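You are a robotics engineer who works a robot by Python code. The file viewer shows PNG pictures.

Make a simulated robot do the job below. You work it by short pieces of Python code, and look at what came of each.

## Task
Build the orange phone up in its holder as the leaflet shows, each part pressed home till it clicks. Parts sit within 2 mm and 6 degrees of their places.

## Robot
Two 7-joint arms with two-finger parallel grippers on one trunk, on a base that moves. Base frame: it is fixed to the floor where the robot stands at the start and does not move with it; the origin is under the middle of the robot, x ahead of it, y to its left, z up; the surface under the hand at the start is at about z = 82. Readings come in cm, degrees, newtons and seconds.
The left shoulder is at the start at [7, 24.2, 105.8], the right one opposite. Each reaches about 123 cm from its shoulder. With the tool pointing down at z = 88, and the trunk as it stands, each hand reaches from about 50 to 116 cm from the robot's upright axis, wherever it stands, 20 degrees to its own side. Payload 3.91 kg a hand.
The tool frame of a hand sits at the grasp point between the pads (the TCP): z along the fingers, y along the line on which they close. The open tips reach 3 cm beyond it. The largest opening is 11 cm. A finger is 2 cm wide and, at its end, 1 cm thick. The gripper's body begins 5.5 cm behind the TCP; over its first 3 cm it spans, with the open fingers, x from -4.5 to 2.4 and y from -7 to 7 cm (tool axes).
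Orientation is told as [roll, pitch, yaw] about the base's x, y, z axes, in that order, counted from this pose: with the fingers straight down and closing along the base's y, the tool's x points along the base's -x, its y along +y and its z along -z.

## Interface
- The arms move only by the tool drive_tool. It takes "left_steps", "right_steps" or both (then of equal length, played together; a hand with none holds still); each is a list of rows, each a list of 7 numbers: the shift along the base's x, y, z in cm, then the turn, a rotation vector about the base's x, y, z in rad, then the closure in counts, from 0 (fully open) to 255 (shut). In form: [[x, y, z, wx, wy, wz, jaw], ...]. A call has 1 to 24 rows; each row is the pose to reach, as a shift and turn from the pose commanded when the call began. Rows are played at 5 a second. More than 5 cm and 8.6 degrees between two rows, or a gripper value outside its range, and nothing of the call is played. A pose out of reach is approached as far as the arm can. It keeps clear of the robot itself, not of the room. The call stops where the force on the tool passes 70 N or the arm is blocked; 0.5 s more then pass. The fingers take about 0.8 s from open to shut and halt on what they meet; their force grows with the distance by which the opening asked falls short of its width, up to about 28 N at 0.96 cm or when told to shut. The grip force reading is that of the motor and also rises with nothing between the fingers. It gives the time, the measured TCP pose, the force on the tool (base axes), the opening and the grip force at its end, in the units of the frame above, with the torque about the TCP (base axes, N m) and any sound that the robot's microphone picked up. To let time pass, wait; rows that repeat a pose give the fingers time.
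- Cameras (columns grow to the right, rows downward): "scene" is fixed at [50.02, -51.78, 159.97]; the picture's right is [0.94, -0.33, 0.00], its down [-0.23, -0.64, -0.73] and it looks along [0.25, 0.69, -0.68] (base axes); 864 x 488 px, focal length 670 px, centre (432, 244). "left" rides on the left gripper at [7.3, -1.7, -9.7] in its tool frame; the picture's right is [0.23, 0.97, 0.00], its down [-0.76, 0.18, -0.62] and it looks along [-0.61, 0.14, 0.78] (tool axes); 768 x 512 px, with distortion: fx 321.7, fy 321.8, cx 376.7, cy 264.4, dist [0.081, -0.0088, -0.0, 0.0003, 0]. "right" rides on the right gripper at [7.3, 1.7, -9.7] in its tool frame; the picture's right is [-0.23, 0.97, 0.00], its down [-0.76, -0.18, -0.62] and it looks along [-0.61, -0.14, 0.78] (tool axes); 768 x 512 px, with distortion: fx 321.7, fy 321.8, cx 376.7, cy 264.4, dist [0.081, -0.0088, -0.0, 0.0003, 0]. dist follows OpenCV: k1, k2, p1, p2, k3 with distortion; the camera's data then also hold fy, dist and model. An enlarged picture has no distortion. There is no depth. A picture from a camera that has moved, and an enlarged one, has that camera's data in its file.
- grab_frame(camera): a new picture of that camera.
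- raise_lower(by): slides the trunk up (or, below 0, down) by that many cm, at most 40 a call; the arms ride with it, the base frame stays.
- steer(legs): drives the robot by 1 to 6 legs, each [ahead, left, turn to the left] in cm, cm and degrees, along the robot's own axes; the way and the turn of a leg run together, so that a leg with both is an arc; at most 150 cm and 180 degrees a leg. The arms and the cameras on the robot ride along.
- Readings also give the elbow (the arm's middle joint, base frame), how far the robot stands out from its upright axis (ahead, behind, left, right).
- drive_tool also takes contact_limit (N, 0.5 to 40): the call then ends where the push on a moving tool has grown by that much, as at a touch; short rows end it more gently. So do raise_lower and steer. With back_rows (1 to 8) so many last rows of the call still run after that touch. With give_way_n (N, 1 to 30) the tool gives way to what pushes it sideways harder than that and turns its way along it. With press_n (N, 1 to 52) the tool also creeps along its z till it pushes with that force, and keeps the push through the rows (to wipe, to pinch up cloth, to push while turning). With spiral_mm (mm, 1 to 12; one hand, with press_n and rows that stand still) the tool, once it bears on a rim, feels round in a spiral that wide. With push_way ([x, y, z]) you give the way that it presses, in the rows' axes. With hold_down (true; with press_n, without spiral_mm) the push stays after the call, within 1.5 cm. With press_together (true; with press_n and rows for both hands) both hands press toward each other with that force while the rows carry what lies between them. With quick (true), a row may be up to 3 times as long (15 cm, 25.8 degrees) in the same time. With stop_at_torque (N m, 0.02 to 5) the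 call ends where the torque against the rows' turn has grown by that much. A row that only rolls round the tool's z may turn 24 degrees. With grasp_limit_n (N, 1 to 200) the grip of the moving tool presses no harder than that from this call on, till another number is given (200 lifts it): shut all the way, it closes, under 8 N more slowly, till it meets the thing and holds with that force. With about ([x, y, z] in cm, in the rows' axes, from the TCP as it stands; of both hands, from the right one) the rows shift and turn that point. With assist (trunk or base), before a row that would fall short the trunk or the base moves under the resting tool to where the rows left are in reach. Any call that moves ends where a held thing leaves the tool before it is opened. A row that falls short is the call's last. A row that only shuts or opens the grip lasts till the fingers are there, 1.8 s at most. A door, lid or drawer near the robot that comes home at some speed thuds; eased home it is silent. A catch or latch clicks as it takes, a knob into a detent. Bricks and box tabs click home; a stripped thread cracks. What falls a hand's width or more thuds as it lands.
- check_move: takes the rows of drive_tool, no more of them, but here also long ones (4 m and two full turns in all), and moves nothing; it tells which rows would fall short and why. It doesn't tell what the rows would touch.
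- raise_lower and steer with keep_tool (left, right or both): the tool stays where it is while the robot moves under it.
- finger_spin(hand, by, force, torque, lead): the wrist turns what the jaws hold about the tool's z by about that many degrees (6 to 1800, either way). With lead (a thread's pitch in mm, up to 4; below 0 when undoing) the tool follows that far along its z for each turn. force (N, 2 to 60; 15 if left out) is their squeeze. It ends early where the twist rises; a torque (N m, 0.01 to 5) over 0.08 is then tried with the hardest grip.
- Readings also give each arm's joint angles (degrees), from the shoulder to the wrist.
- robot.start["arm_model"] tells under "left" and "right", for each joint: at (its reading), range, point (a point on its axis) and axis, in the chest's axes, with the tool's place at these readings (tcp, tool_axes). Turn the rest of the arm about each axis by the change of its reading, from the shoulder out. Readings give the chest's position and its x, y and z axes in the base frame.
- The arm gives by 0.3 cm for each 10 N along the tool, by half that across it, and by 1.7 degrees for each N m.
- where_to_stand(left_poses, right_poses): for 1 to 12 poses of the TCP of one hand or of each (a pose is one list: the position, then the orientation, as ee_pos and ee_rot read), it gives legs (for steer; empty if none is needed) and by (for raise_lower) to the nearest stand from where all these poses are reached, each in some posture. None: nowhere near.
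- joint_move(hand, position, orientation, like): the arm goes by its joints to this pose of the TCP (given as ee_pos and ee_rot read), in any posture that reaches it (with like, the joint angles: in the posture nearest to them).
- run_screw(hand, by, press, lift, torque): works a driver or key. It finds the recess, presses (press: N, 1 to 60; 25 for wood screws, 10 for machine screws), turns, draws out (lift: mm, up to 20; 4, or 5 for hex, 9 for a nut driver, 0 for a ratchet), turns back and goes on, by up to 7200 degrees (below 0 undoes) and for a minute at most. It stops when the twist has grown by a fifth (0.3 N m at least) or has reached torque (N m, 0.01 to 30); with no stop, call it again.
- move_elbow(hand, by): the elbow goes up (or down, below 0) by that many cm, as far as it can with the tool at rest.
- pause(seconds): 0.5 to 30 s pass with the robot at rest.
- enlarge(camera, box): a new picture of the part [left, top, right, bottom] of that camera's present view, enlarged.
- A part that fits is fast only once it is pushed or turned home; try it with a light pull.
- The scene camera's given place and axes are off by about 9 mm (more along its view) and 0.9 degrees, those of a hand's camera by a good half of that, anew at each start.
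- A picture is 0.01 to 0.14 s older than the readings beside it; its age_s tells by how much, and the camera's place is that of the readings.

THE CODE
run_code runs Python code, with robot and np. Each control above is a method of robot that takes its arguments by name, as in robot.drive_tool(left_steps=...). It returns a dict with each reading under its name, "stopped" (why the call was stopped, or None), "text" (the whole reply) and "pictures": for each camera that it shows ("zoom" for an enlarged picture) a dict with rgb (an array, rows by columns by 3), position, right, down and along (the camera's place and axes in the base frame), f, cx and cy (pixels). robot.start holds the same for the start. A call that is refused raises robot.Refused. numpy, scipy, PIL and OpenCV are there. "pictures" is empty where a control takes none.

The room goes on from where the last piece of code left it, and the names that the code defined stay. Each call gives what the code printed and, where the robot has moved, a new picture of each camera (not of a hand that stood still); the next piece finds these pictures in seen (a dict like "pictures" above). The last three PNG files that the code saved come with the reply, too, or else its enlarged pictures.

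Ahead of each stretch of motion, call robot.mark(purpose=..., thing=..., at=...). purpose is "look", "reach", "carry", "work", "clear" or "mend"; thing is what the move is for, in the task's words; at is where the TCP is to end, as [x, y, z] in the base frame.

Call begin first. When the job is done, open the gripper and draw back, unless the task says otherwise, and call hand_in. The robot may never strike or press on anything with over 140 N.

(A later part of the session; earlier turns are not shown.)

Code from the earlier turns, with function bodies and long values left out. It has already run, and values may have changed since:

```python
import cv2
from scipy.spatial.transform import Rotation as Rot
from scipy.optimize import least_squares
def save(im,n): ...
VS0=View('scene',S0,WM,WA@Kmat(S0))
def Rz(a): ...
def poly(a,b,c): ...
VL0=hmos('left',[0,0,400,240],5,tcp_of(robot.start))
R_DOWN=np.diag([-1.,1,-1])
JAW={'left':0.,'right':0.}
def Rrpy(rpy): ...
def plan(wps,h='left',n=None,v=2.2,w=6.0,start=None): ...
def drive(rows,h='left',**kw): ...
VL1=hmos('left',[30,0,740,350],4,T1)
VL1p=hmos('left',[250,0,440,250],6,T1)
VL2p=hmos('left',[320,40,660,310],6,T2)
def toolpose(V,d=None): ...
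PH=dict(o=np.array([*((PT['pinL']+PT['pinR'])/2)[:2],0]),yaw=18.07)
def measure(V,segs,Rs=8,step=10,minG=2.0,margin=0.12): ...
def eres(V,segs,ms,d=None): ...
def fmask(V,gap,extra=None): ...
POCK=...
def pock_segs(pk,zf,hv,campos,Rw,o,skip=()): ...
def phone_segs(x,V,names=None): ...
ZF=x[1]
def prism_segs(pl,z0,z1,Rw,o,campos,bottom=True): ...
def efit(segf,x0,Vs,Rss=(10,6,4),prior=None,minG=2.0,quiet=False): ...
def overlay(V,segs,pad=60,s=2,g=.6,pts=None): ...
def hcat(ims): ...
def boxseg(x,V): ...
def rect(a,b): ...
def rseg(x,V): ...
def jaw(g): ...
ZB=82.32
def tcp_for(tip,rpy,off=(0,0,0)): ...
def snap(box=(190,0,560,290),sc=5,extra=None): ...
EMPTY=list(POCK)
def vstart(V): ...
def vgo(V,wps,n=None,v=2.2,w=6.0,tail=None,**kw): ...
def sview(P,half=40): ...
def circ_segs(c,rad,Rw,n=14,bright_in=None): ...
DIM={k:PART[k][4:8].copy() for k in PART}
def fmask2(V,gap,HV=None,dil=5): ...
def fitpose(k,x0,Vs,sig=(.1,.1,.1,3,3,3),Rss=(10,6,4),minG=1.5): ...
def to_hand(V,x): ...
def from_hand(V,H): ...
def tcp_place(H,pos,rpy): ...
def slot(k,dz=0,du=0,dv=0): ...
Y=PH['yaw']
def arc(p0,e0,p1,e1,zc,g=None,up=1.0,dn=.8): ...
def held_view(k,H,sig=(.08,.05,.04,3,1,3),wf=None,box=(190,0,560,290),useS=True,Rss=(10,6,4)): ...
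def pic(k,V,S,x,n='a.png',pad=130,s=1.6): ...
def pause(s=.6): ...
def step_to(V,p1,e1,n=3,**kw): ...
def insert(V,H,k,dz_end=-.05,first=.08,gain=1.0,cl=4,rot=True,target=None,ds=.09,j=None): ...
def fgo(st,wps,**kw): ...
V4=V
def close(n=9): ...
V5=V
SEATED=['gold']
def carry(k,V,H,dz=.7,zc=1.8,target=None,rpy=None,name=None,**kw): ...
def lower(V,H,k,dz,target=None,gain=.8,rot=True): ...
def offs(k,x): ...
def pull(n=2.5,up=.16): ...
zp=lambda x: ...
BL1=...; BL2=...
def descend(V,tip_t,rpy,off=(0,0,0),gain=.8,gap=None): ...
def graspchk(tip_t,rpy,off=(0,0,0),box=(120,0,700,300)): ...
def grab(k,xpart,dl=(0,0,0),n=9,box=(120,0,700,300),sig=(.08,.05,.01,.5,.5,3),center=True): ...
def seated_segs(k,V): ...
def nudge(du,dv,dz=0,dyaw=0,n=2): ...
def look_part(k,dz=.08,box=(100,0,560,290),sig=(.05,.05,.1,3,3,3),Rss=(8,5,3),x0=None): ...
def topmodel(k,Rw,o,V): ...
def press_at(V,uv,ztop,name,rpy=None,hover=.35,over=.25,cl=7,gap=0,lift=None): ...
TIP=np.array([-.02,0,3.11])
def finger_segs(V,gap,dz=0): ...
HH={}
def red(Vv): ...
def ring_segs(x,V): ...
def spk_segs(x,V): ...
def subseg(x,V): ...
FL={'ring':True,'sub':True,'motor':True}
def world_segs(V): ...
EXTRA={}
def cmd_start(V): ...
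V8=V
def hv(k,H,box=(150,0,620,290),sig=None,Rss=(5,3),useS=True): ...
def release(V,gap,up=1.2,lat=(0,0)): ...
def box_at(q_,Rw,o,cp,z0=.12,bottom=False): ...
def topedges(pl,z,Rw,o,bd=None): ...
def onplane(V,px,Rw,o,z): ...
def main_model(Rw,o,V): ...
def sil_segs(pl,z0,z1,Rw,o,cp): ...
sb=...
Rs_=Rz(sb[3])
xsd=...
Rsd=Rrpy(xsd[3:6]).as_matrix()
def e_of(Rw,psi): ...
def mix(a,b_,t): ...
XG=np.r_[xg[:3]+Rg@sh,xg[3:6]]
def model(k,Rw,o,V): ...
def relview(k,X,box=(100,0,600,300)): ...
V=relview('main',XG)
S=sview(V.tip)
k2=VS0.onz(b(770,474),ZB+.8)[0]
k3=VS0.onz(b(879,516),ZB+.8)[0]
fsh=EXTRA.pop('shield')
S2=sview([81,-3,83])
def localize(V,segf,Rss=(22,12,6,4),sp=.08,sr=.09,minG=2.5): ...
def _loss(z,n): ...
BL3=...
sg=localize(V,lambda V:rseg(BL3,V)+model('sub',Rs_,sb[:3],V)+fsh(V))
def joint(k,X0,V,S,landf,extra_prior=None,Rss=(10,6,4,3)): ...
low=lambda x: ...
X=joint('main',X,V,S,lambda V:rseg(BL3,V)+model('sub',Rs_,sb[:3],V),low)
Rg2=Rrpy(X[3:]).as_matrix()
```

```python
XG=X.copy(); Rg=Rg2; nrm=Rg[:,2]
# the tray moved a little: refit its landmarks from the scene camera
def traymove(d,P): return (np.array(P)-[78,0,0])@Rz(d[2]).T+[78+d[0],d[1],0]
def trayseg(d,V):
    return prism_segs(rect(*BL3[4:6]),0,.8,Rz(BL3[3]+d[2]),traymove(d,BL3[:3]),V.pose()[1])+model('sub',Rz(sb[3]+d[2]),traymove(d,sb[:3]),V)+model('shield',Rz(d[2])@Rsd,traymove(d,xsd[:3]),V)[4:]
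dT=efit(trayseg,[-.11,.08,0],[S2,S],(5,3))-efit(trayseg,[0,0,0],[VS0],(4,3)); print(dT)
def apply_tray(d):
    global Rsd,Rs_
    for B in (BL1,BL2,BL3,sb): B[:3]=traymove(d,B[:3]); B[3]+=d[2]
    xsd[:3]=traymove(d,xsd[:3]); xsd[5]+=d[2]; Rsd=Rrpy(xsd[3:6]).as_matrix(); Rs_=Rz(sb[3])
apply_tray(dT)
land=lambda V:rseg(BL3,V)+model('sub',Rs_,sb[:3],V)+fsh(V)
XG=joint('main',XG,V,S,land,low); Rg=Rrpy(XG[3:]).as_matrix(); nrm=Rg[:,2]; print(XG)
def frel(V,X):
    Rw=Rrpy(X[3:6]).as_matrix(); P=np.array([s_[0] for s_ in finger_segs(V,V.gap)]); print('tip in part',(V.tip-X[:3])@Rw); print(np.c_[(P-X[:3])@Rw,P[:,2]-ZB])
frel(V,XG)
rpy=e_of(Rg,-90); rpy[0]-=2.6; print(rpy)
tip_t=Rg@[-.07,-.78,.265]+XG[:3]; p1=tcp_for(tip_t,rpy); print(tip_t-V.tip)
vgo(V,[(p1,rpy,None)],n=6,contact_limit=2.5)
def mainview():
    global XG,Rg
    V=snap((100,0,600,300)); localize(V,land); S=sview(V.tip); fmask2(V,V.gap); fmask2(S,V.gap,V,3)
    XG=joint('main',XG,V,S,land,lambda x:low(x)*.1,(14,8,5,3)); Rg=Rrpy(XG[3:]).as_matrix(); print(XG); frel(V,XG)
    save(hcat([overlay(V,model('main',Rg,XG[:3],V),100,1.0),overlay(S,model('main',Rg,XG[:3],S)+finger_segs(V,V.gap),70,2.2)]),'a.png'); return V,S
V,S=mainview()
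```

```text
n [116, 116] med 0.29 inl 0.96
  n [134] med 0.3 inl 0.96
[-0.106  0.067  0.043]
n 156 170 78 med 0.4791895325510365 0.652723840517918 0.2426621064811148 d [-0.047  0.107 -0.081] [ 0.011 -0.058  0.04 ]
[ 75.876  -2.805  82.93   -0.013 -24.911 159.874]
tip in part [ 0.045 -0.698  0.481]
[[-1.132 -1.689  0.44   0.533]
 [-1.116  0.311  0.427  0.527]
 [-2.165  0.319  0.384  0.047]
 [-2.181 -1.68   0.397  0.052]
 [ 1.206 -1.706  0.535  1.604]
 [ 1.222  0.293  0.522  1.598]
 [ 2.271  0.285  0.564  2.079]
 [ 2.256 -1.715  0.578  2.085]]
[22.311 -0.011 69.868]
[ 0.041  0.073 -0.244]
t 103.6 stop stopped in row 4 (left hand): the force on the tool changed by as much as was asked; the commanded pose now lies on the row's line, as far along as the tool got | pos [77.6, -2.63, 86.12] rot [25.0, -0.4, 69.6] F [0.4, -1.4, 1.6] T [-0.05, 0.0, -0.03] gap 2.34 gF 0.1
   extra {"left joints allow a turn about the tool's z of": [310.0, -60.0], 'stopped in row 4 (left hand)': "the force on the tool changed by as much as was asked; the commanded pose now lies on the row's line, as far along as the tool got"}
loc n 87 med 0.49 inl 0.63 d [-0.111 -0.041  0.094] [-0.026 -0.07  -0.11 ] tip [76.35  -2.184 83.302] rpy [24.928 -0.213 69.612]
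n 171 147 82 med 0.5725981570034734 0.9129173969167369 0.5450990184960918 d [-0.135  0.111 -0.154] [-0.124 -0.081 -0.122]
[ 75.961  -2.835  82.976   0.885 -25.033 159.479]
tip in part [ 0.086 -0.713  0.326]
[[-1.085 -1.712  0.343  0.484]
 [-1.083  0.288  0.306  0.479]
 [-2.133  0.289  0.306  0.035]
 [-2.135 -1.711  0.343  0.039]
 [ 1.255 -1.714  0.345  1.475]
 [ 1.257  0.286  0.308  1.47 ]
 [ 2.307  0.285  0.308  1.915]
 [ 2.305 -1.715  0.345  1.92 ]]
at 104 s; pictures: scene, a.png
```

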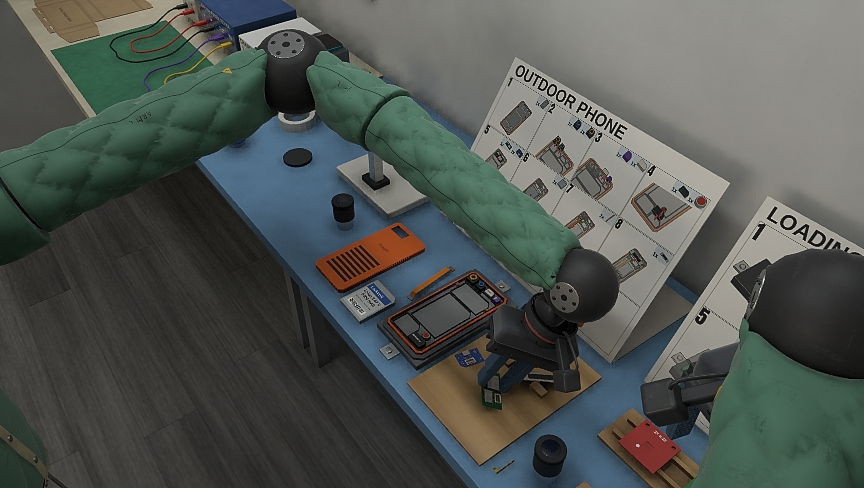

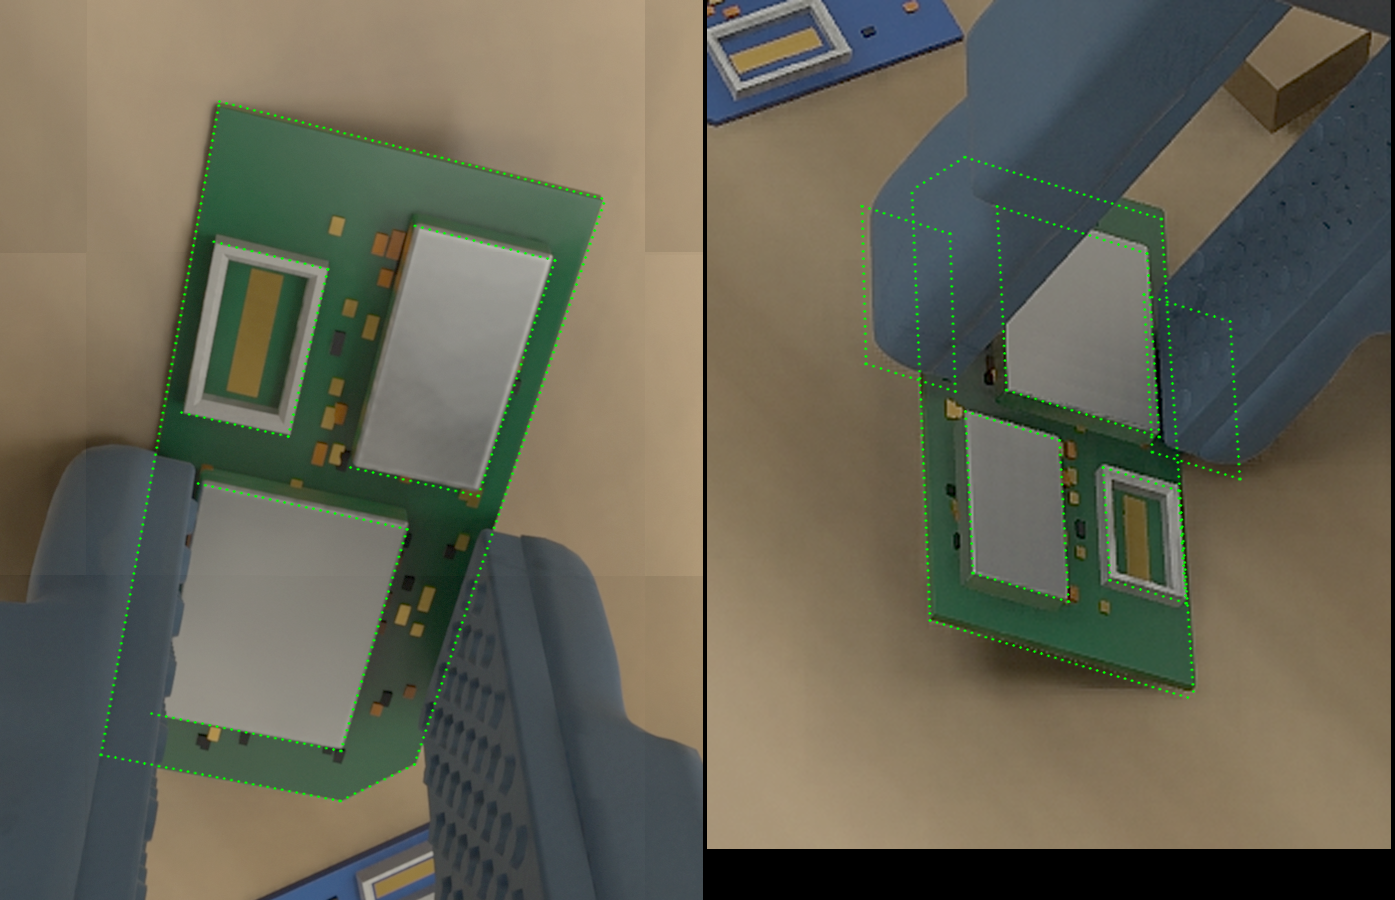

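```python
fs_=finger_segs(V,V.gap); corner=(fs_[2][0]+fs_[3][0])/2; tp,Rt=toolpose(V)
ax=Rz(V.rpy[2])@[1,0,0]; rv=ax*np.radians(-2.0); dp=Rot.from_rotvec(rv).apply(tp-corner)+corner-tp
out_=-(Rz(V.rpy[2])@[0,1,0]); print(dp,out_)
sh=out_*.08+[0,0,-.11]
rows=[[*(dp*.5),*(rv*.5),JAW['left']],[*(dp+sh*.5),*rv,JAW['left']],[*(dp+sh),*rv,JAW['left']],[*(dp+sh),*rv,255.]]
drive([[float(a) for a in r_] for r_ in rows],grasp_limit_n=9)
V=snap((100,0,600,300)); S=sview(toolpose(V)[0]-[1.3,-.5,2.8]); fmask2(V,V.gap); fmask2(S,V.gap,V,7)
save(hcat([overlay(V,model('main',Rg,XG[:3],V),100,1.0),overlay(S,model('main',Rg,XG[:3],S),70,2.2)]),'a.png')
```

```text
[-0.122  0.046 -0.026] [ 0.936 -0.352 -0.   ]
t 105.3 stop None | pos [77.53, -2.48, 86.03] rot [22.7, -0.2, 69.5] F [0.4, -0.3, 1.6] T [-0.05, -0.07, 0.01] gap 1.76 gF 7.6
   extra {"left joints allow a turn about the tool's z of": [310.0, -60.0]}
at 105 s; pictures: scene, left, a.png
```

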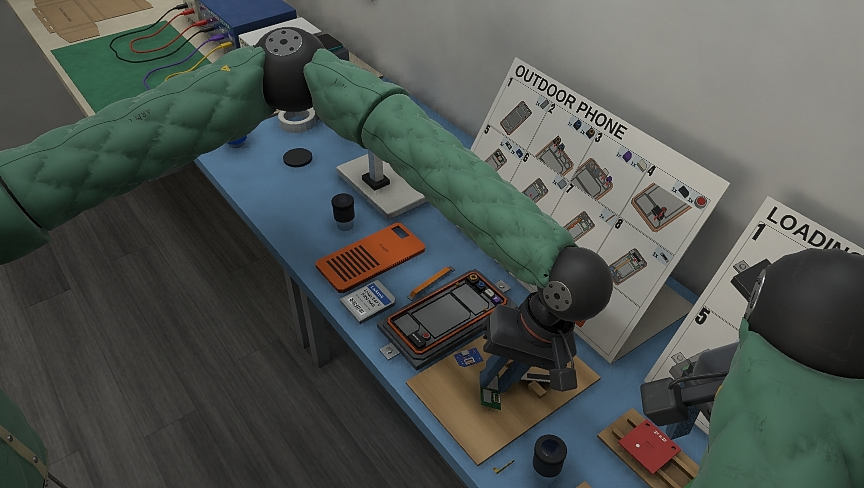

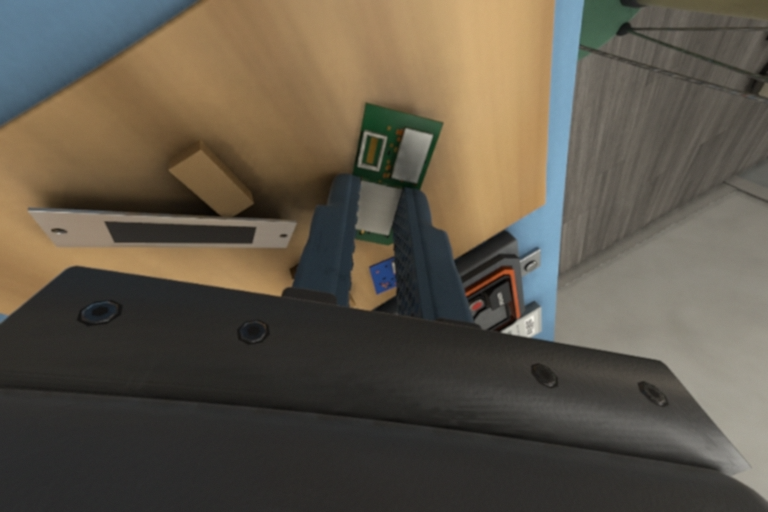

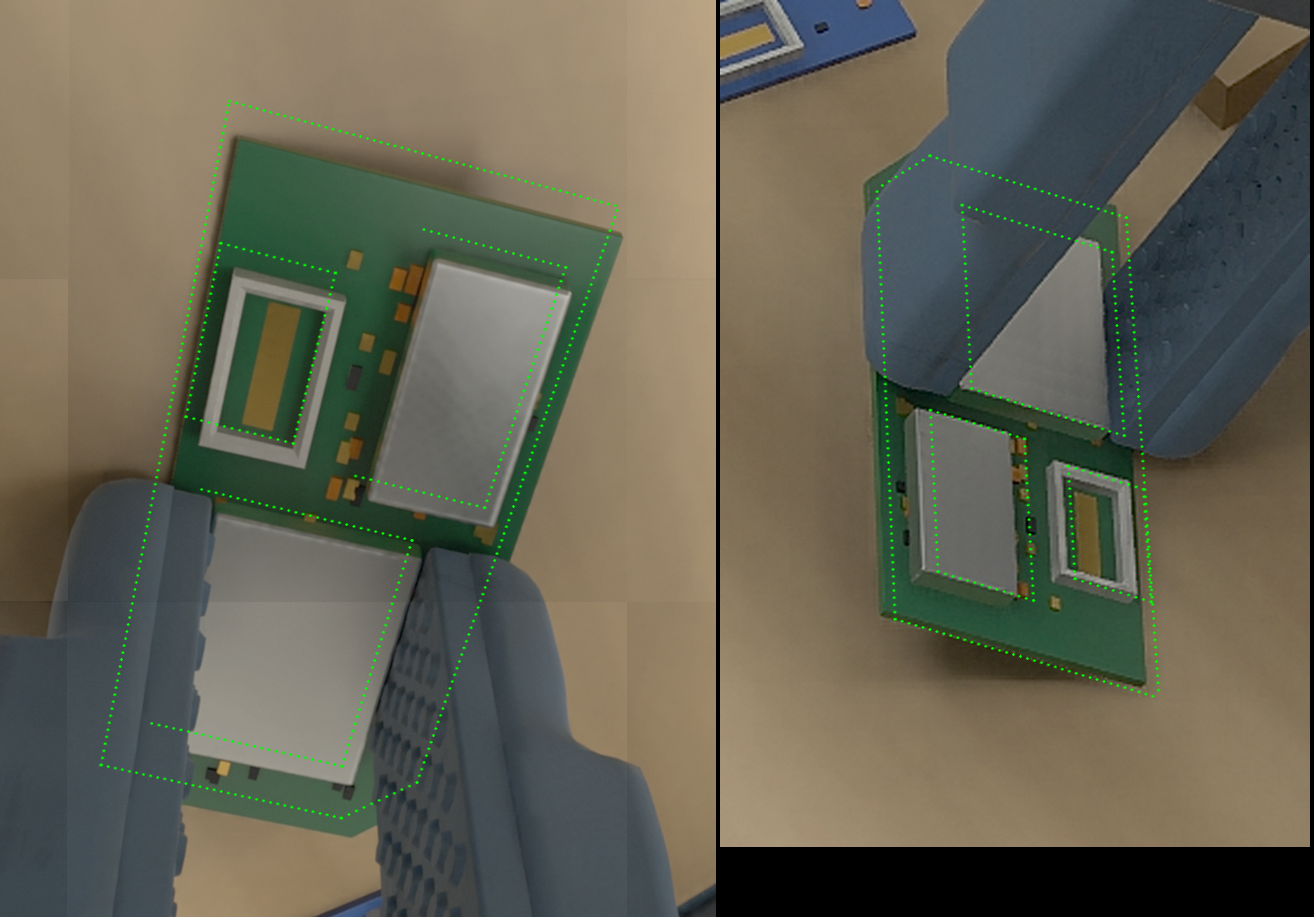

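```python
tp,Rt=toolpose(V); V.rpy=Rot.from_matrix(Rt@R_DOWN).as_euler('xyz',degrees=True); V.tip=tp+Rt@TIP
RH=R_DOWN@Rz(90); H=(TIP-RH@[-.2,-.6,.29],RH)
x=fitpose('main',from_hand(V,H),[V],(.15,.15,.15,3,3,3),(20,10,5,3)); H=to_hand(V,x)
def hrel(H,gap): 
    P=np.array([[xx,sg*gap/2,TIP[2]] for sg in (-1,1) for xx in (-1,1)]); print('pad corners in part\n',(P-H[0])@H[1]); print('tilt',np.degrees(Rot.from_matrix(H[1].T@RH).as_rotvec()))
hrel(H,V.gap); print(x)
save(overlay(V,model('main',Rrpy(x[3:]).as_matrix(),x[:3],V),60,1.1),'a.png')
```

```text
n [142] med 0.31 inl 0.86
pad corners in part
 [[-1.088 -1.661  0.393]
 [-1.084  0.339  0.398]
 [ 0.671 -1.664  0.325]
 [ 0.675  0.336  0.33 ]]
tilt [ 0.132  2.208 -0.11 ]
[ 75.885  -2.541  82.954  -0.343 -24.955 159.781]
at 105 s; pictures: a.png
```

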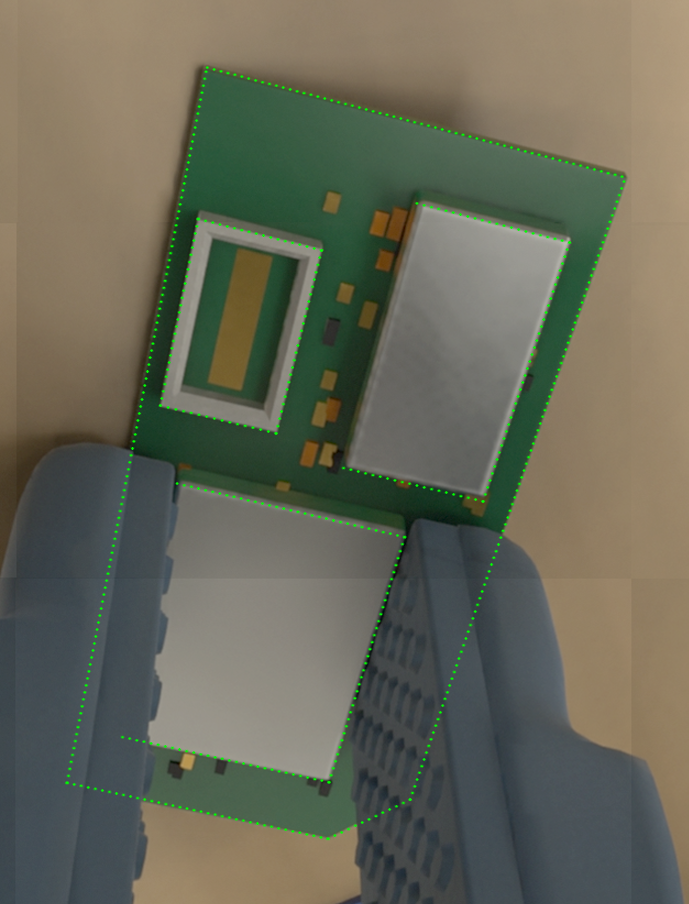

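```python
robot.mark(purpose='carry',thing='green main board',at=tcp_place(H,slot('main'),[0,0,Y])[0].tolist())
p0,e0=vstart(V)
rows=plan([(p0+[.05,0,.75],e0+[-3,0,0],None)],n=4,start=(p0,e0)); drive(rows)
V=snap((100,0,700,300)); fmask2(V,V.gap)
tp,Rt=toolpose(V); V.rpy=Rot.from_matrix(Rt@R_DOWN).as_euler('xyz',degrees=True); V.tip=tp+Rt@TIP
x=fitpose('main',from_hand(V,H),[V],(.1,.1,.1,3,3,3),(14,8,5,3)); H=to_hand(V,x); hrel(H,V.gap); print(x)
S=sview(V.tip)
save(hcat([overlay(V,model('main',Rrpy(x[3:]).as_matrix(),x[:3],V),60,1.0),overlay(S,model('main',Rrpy(x[3:]).as_matrix(),x[:3],S),70,2.2)]),'a.png')
```

```text
t 106.3 stop None | pos [77.54, -2.53, 86.69] rot [20.0, -0.4, 69.5] F [-0.6, 0.2, 0.2] T [0.01, -0.02, -0.01] gap 1.76 gF 7.2
   extra {"left joints allow a turn about the tool's z of": [310.0, -60.0]}
  n [119] med 0.34 inl 0.87
pad corners in part
 [[-1.108 -1.682  0.331]
 [-1.091  0.318  0.34 ]
 [ 0.651 -1.697  0.297]
 [ 0.669  0.303  0.307]]
tilt [ 0.274  1.098 -0.5  ]
[ 75.988  -2.699  83.513  -0.766 -21.036 160.176]
at 106 s; pictures: scene, left, a.png
```

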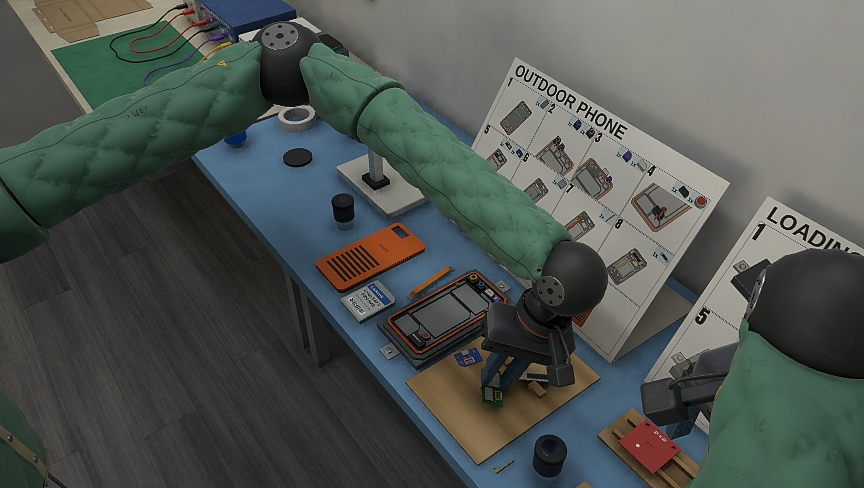

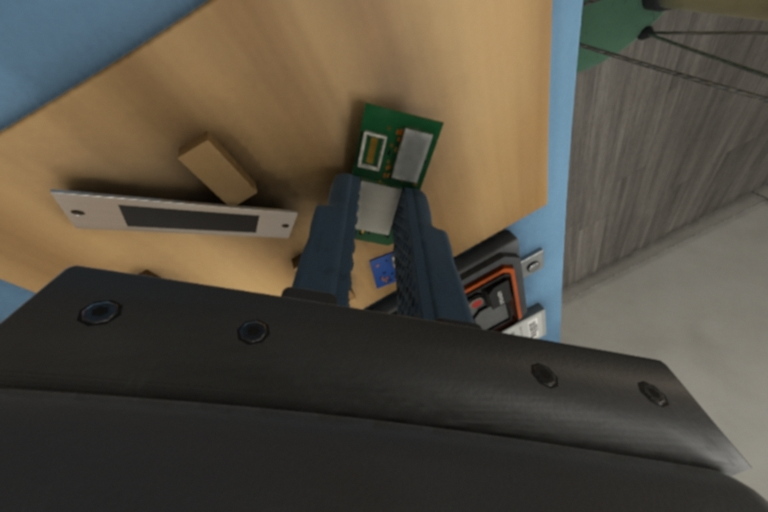

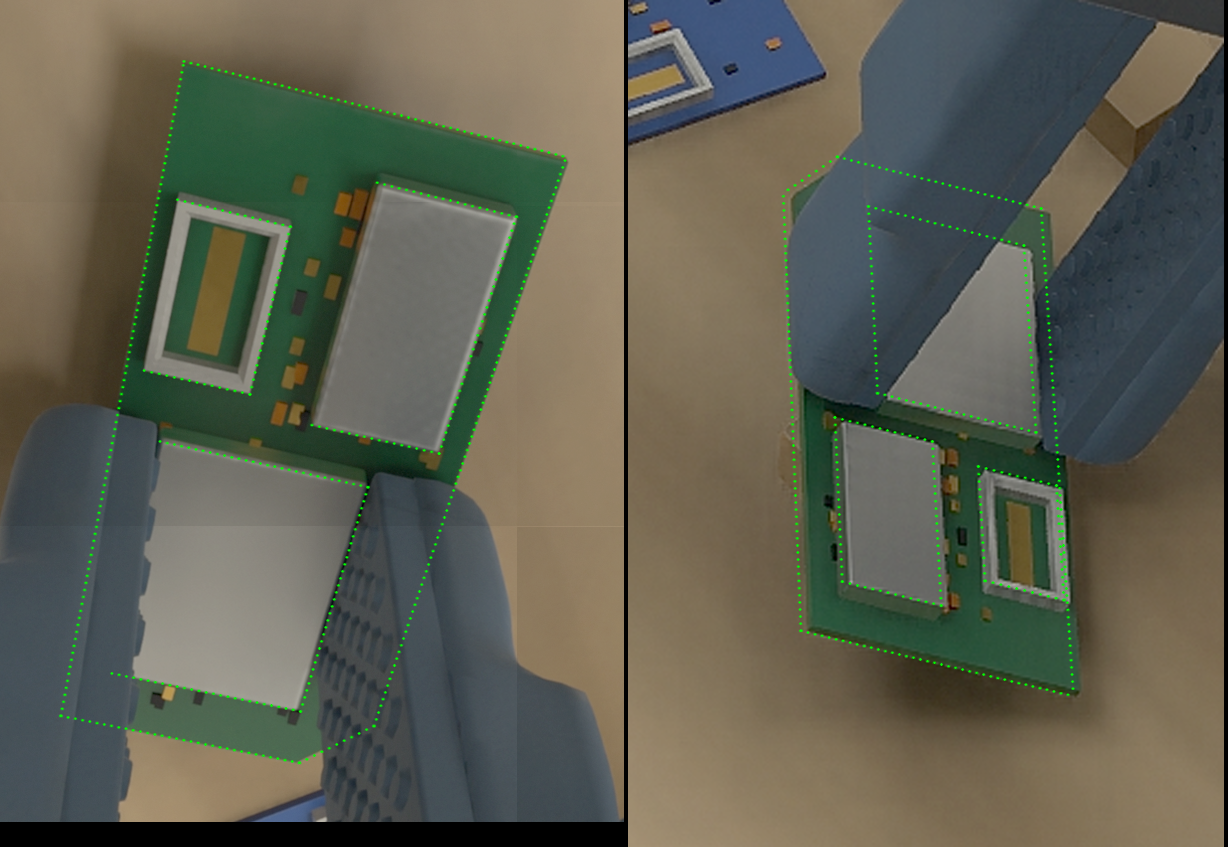

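```python
EXTRA.pop('shield'); EXTRA.pop('bl3'); FL['sub']=False
def phone_land(V):
    sg=[]
    for k in EMPTY: sg+=pock_segs(POCK[k],ZF,.21,V.pose()[1],Rz(PH['yaw']),PH['o'])
    for k in SEATED: sg+=seated_segs(k,V)
    for f in EXTRA.values(): sg+=f(V)
    return sg
world_segs=phone_land
# the orange rim as a further landmark
def octa(a,b_,c): return np.array([[a/2,b_/2-c],[a/2,-b_/2+c],[a/2-c,-b_/2],[-a/2+c,-b_/2],[-a/2,-b_/2+c],[-a/2,b_/2-c],[-a/2+c,b_/2],[a/2-c,b_/2]])
def rim_segs(x,V):
    cp=V.pose()[1]; pl=octa(*x[2:5])+x[:2]; sg=topedges(pl,ZF+x[5],Rz(Y),PH['o']); out=[]
    for P0,P1,_ in sg:
        no=np.cross([0,0,1],P1-P0); no/=np.linalg.norm(no); s_=no@(cp-P0)/(cp[2]-P0[2]); out.append((P0,P1,None) if s_<-.02 else None)
    return out
RIM=efit(rim_segs,[-4.6,0,17.6,8.4,.6,.38],[VS0,VL0,VL1p,VL2p,V8],(10,5,3)); print(RIM)
EXTRA['rim']=lambda V:rim_segs(RIM,V)
carry('main',V,H,dz=1.25,name='green main board',zc=1.5,up=1.2,dn=.5)
SB=(.05,.03,.03,.5,.5,.5)
V,S,x,H=hv('main',H,sig=SB,Rss=(8,5,3),box=(100,0,620,300)); hrel(H,V.gap); pic('main',V,S,x,s=.9,pad=100)
```

```text
n [35, 14, 44, 35, 0] med 0.35 inl 0.87
[-4.621 -0.005 17.946  8.527  0.624  0.12 ]
[19.943 -0.283 69.528] [ -1.1     0.269 -72.414] 23 every row is in reach
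t 111.2 stop None | pos [79.55, 12.77, 88.1] rot [-1.3, 0.4, -72.3] F [-0.6, 0.1, -0.7] T [-0.01, 0.02, 0.04] gap 1.76 gF 7.7
   extra {"left joints allow a turn about the tool's z of": [160.0, -200.0]}
loc n 281 med 0.42 inl 0.9 d [-0.044 -0.055  0.138] [ 0.111 -0.006 -0.143] tip [79.567 12.785 84.91 ] rpy [ -1.297   0.408 -72.395]
  n [131, 31] med 0.59 inl 0.8
part [79.528 13.548 84.662  1.053 -0.131 17.645] in hand [0.717 0.199 3.359] moved [ 0.027 -0.021 -0.069] [-0.326  0.925  0.442]
offset from seat (u,v,z) [ 0.085 -0.056  1.21 ] yaw -0.44
pad corners in part
 [[-1.074 -1.713  0.295]
 [-1.072  0.287  0.273]
 [ 0.686 -1.714  0.251]
 [ 0.687  0.285  0.229]]
tilt [-0.645  1.427 -0.049]
at 111 s; pictures: scene, left, a.png
```

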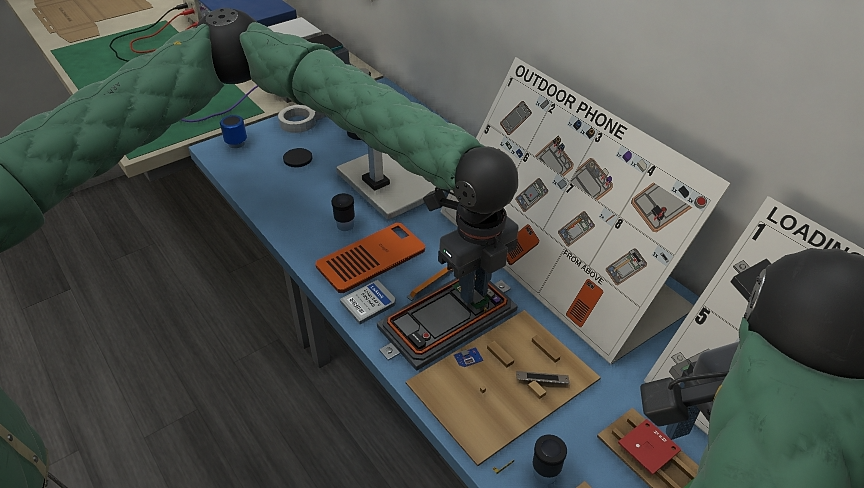

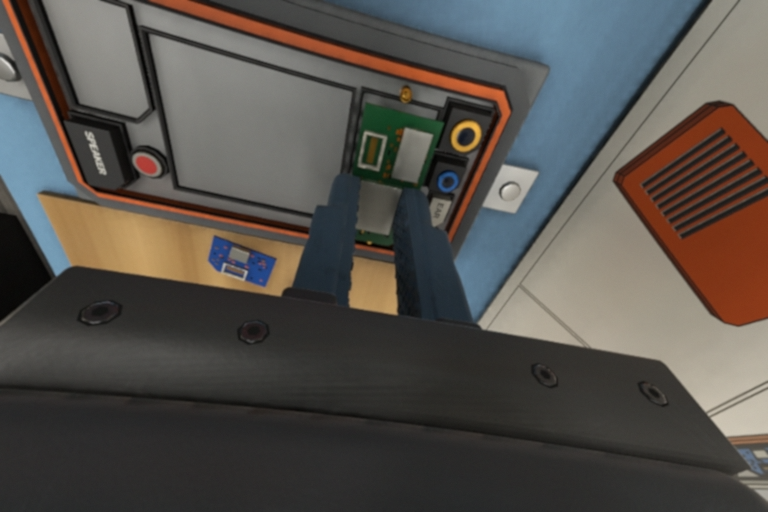

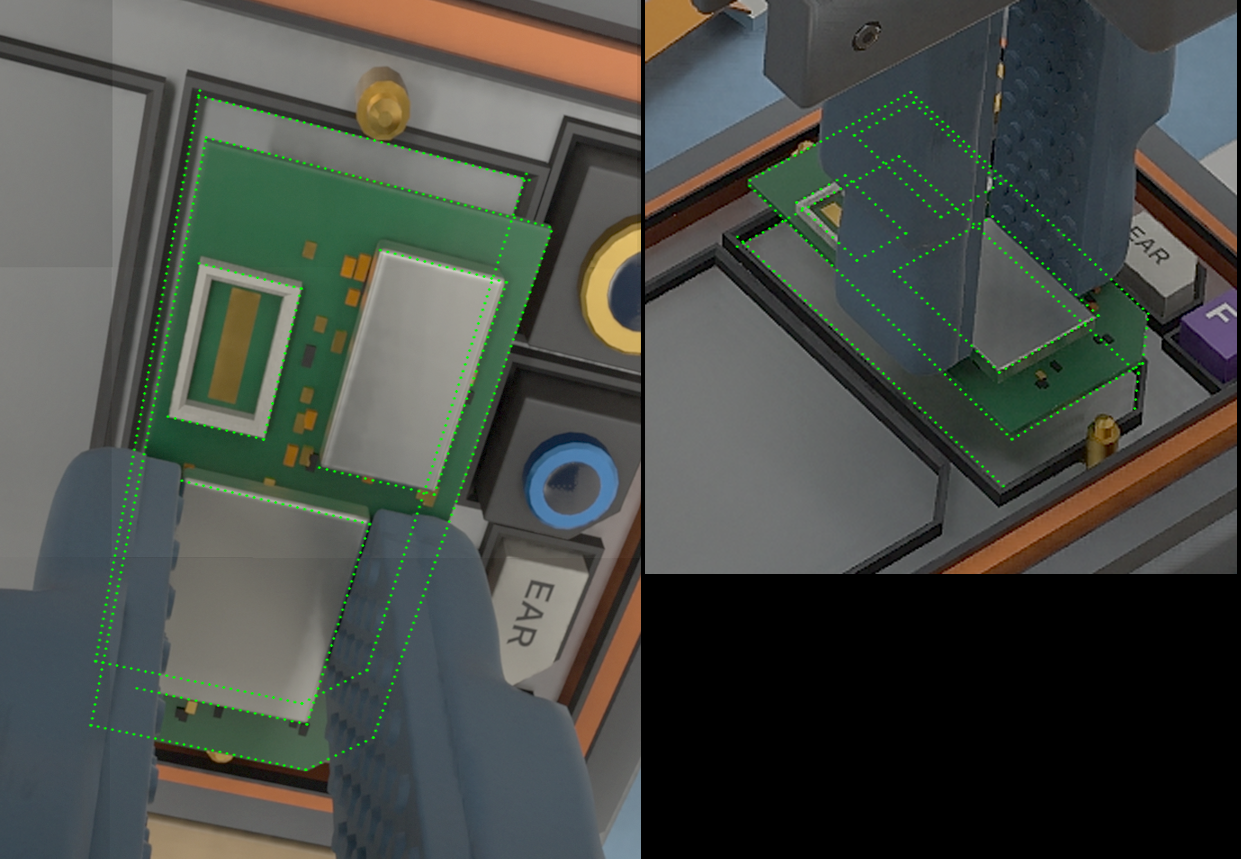

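```python
EXTRA.pop('rim')
def jv(k,H,box=(100,0,620,300),sig=(.04,.03,.04,.7,.7,.5),Rss=(6,4,3),V=None):
    V=V or snap(box); V.d=np.zeros(6); x0=from_hand(V,H); Rw=Rrpy(x0[3:]).as_matrix(); a,b_,c,h=DIM[k]
    hull=np.array([[*p_,z] for p_ in rect(a+.1,b_+.1) for z in (-.1,h+.05)])
    fmask(V,V.gap,[hull@Rw.T+x0[:3]]); localize(V,world_segs); mland=V.mask.copy()
    S=sview(from_hand(V,H)[:3]); fmask2(V,V.gap); fmask2(S,V.gap,V,5)
    tp,Rt=toolpose(V); P=np.array([[xx,yy,zz] for xx in (-2.4,2.4) for yy in (-5.6,5.6) for zz in (-5.5,-12)])@Rt.T+tp; cv2.fillConvexPoly(S.mask,cv2.convexHull(S.proj(P).astype(np.int32)),1)
    def landf(V_):
        out=[]
        for sg in world_segs(V_):
            if sg is None: continue
            n=max(1,int(np.linalg.norm(sg[1]-sg[0])/.9))
            for i in range(n):
                A,B=mix(sg[0],sg[1],i/n),mix(sg[0],sg[1],(i+1)/n); c_=V_.proj([A,B,(A+B)/2]).astype(int)
                if all(0<=p[0]<mland.shape[1] and 0<=p[1]<mland.shape[0] and not mland[p[1],p[0]] for p in c_): out.append((A,B,sg[2]))
        return out
    def pri(x):
        tp,Rt=toolpose(V,x[6:]); return np.r_[(Rt.T@(x[:3]-tp)-H[0]),np.degrees(Rot.from_matrix(Rt.T@Rrpy(x[3:6]).as_matrix()@H[1].T).as_rotvec())]/sig*2
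    x=joint(k,from_hand(V,H),V,S,landf,pri,Rss); H2=to_hand(V,x); HH.setdefault(k,[H]).append(H2)
    print('in hand',H2[0],'moved',H2[0]-H[0],np.degrees(Rot.from_matrix(H2[1]@H[1].T).as_rotvec()))
    print('OFFSET',offs(k,x),'rot',np.degrees(Rot.from_matrix(Rz(-Y)@Rrpy(x[3:]).as_matrix()).as_rotvec()),'tip z',round(V.tip[2]-ZF,3))
    return V,S,x,H2
def lower6(V,H,k,dz,gain=.85,rg=.8,n=3,target=None,**kw):
    x=from_hand(V,H); p0,e0=vstart(V); tg=(slot(k) if target is None else np.array(target))+[0,0,dz]
    rv=Rot.from_matrix(Rz(Y)@Rrpy(x[3:]).as_matrix().T).as_rotvec()*rg
    dp=(tg-x[:3])*[gain,gain,1]; rows=[]
    for i in range(n):
        a=min(1,(i+1)/(n*.55)); b_=((i+1)/n)**1.3 if n>3 else (.3,.75,1)[i]
        d=dp*[a,a,b_]+(x[:3]-p0)-Rot.from_rotvec(rv*a).apply(x[:3]-p0); rows.append([float(v) for v in (*d,*(rv*a),JAW['left'])])
    print('cmd',dp,np.degrees(rv)); return drive(rows,**kw)
V,S,x,H=jv('main',HH['main'][0],V=V); hrel(H,V.gap)
lower6(V,H,'main',.38,n=5,contact_limit=3)
V,S,x,H=jv('main',H); pic('main',V,S,x,s=.9,pad=100)
```

```text
loc n 271 med 0.44 inl 0.89 d [-0.049 -0.045  0.134] [ 0.114 -0.005 -0.145] tip [79.567 12.785 84.909] rpy [ -1.308   0.407 -72.399]
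n 374 140 28 med 0.2168791926241465 0.6319636555165888 0.7636081494451843 d [-0.089 -0.045  0.122] [ 0.117  0.005 -0.145]
in hand [0.71  0.206 3.386] moved [ 0.021 -0.014 -0.042] [0.187 0.444 0.247]
OFFSET [ 0.093 -0.063  1.184] rot [ 0.541  0.403 -0.252] tip z 1.46
pad corners in part
 [[-1.089 -1.705  0.299]
 [-1.08   0.295  0.293]
 [ 0.671 -1.712  0.271]
 [ 0.679  0.288  0.265]]
tilt [-0.169  0.913 -0.25 ]
cmd [-0.092  0.026 -0.804] [-0.312 -0.441  0.201]
t 112.6 stop None | pos [79.39, 12.94, 87.34] rot [-1.0, 0.2, -72.5] F [0.3, -1.1, -0.2] T [-0.01, -0.02, 0.02] gap 1.76 gF 7.1
   extra {"left joints allow a turn about the tool's z of": [160.0, -180.0]}
loc n 241 med 0.37 inl 0.96 d [ 0.006 -0.028  0.124] [ 0.144  0.128 -0.063] tip [79.456 12.87  84.159] rpy [ -0.918   0.175 -72.316]
n 377 137 30 med 0.190986084840233 0.6271050868073724 0.803402237001987 d [-0.035 -0.035  0.114] [ 0.144  0.139 -0.065]
in hand [0.715 0.194 3.367] moved [ 0.004 -0.012 -0.019] [0.099 0.569 0.31 ]
OFFSET [0.001 0.057 0.452] rot [ 0.87   0.105 -0.486] tip z 0.71
at 113 s; pictures: scene, left, a.png
```

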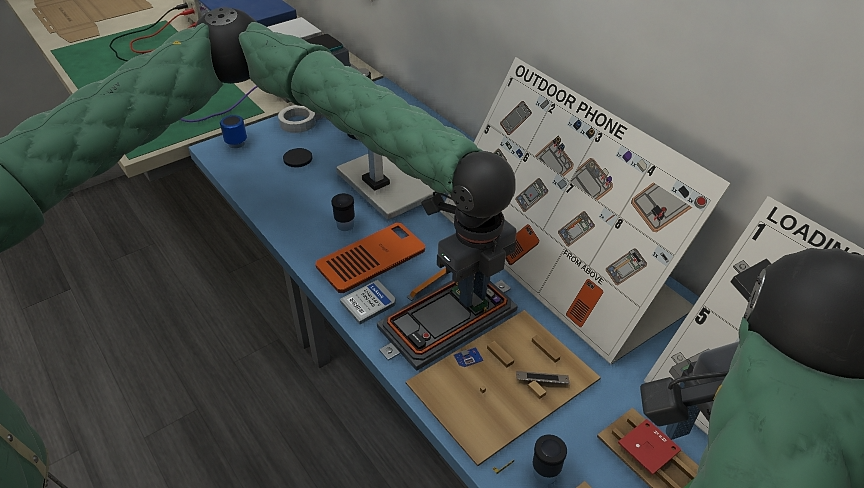

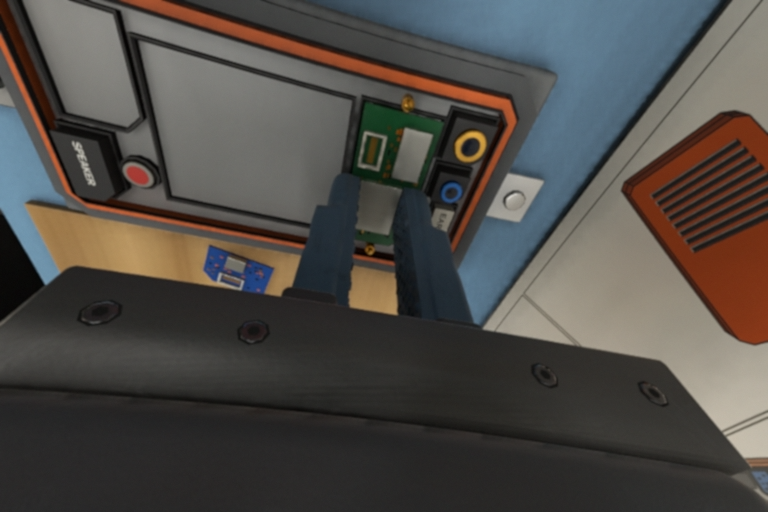

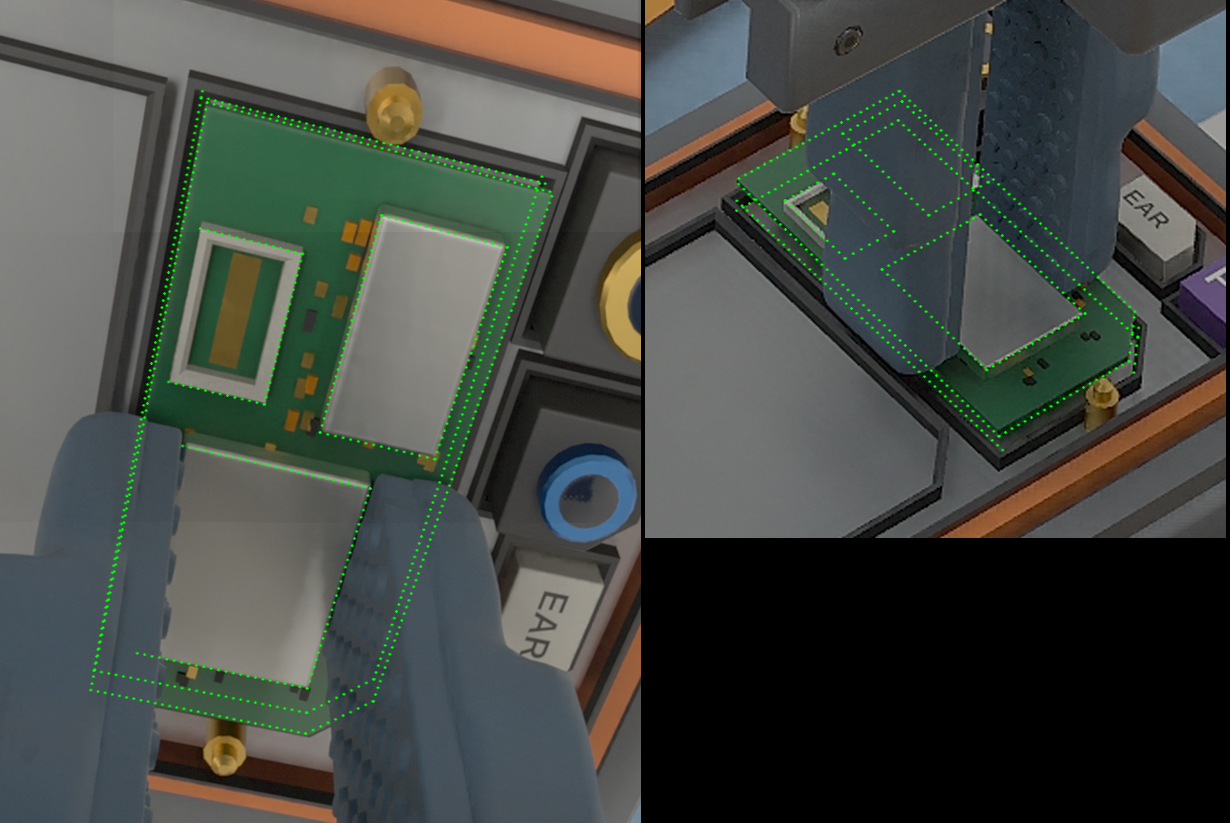

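```python
def insert6(V,H,k,dz_end=-.15,first=.07,gain=.8,rg=(.6,.6,.8),cl=7,ds=.08,target=None):
    x=from_hand(V,H); p0,e0=vstart(V); tg=slot(k) if target is None else np.array(target)
    rv=Rz(Y)@(Rot.from_matrix(Rrpy(x[3:]).as_matrix().T@Rz(Y)).as_rotvec()*rg)
    dp=(tg-x[:3]); base=np.r_[dp[:2]*gain,0]+(x[:3]-p0)-Rot.from_rotvec(rv).apply(x[:3]-p0); tot=dp[2]+dz_end
    zs=np.r_[-first*.5,np.linspace(-first,tot,max(2,int(np.ceil((-tot-first)/ds))+1))]
    print('lat',base,'down',tot,np.degrees(rv))
    return drive([[float(v) for v in (*(base+[0,0,z]),*rv,JAW['left'])] for z in zs],contact_limit=cl)
robot.mark(purpose='work',thing='green main board',at=tcp_place(H,slot('main'),[0,0,Y])[0].tolist())
r=insert6(V,H,'main',dz_end=-.18,cl=7)
V,S,x,H=jv('main',H,sig=(.05,.04,.06,1.5,1.5,1),Rss=(9,5,3)); pic('main',V,S,x,s=.9,pad=100)
```

```text
lat [ 0.005 -0.015  0.006] down -0.6315685244001303 [-0.476 -0.222  0.389]
t 115.1 stop None | pos [79.49, 12.85, 86.95] rot [-0.7, -0.5, -72.0] F [2.0, -0.5, 3.1] T [0.04, -0.11, 0.0] gap 1.76 gF 8.1
   extra {"left joints allow a turn about the tool's z of": [160.0, -180.0], 'heard': 'snap'}
   !! heard: snap
loc n 217 med 0.41 inl 0.96 d [-0.044 -0.011  0.041] [ 0.029 -0.026 -0.069] tip [79.473 12.823 83.705] rpy [ -0.675  -0.483 -71.836]
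n 337 124 25 med 0.20388595906627413 0.54969564151338 1.3541287259610988 d [-0.099 -0.009  0.017] [ 0.032 -0.013 -0.073]
in hand [0.698 0.198 3.377] moved [-0.017  0.004  0.01 ] [-0.679 -0.434  0.081]
OFFSET [ 0.002 -0.013 -0.022] rot [-0.234 -0.803 -0.085] tip z 0.254
at 115 s; pictures: scene, left, a.png
```

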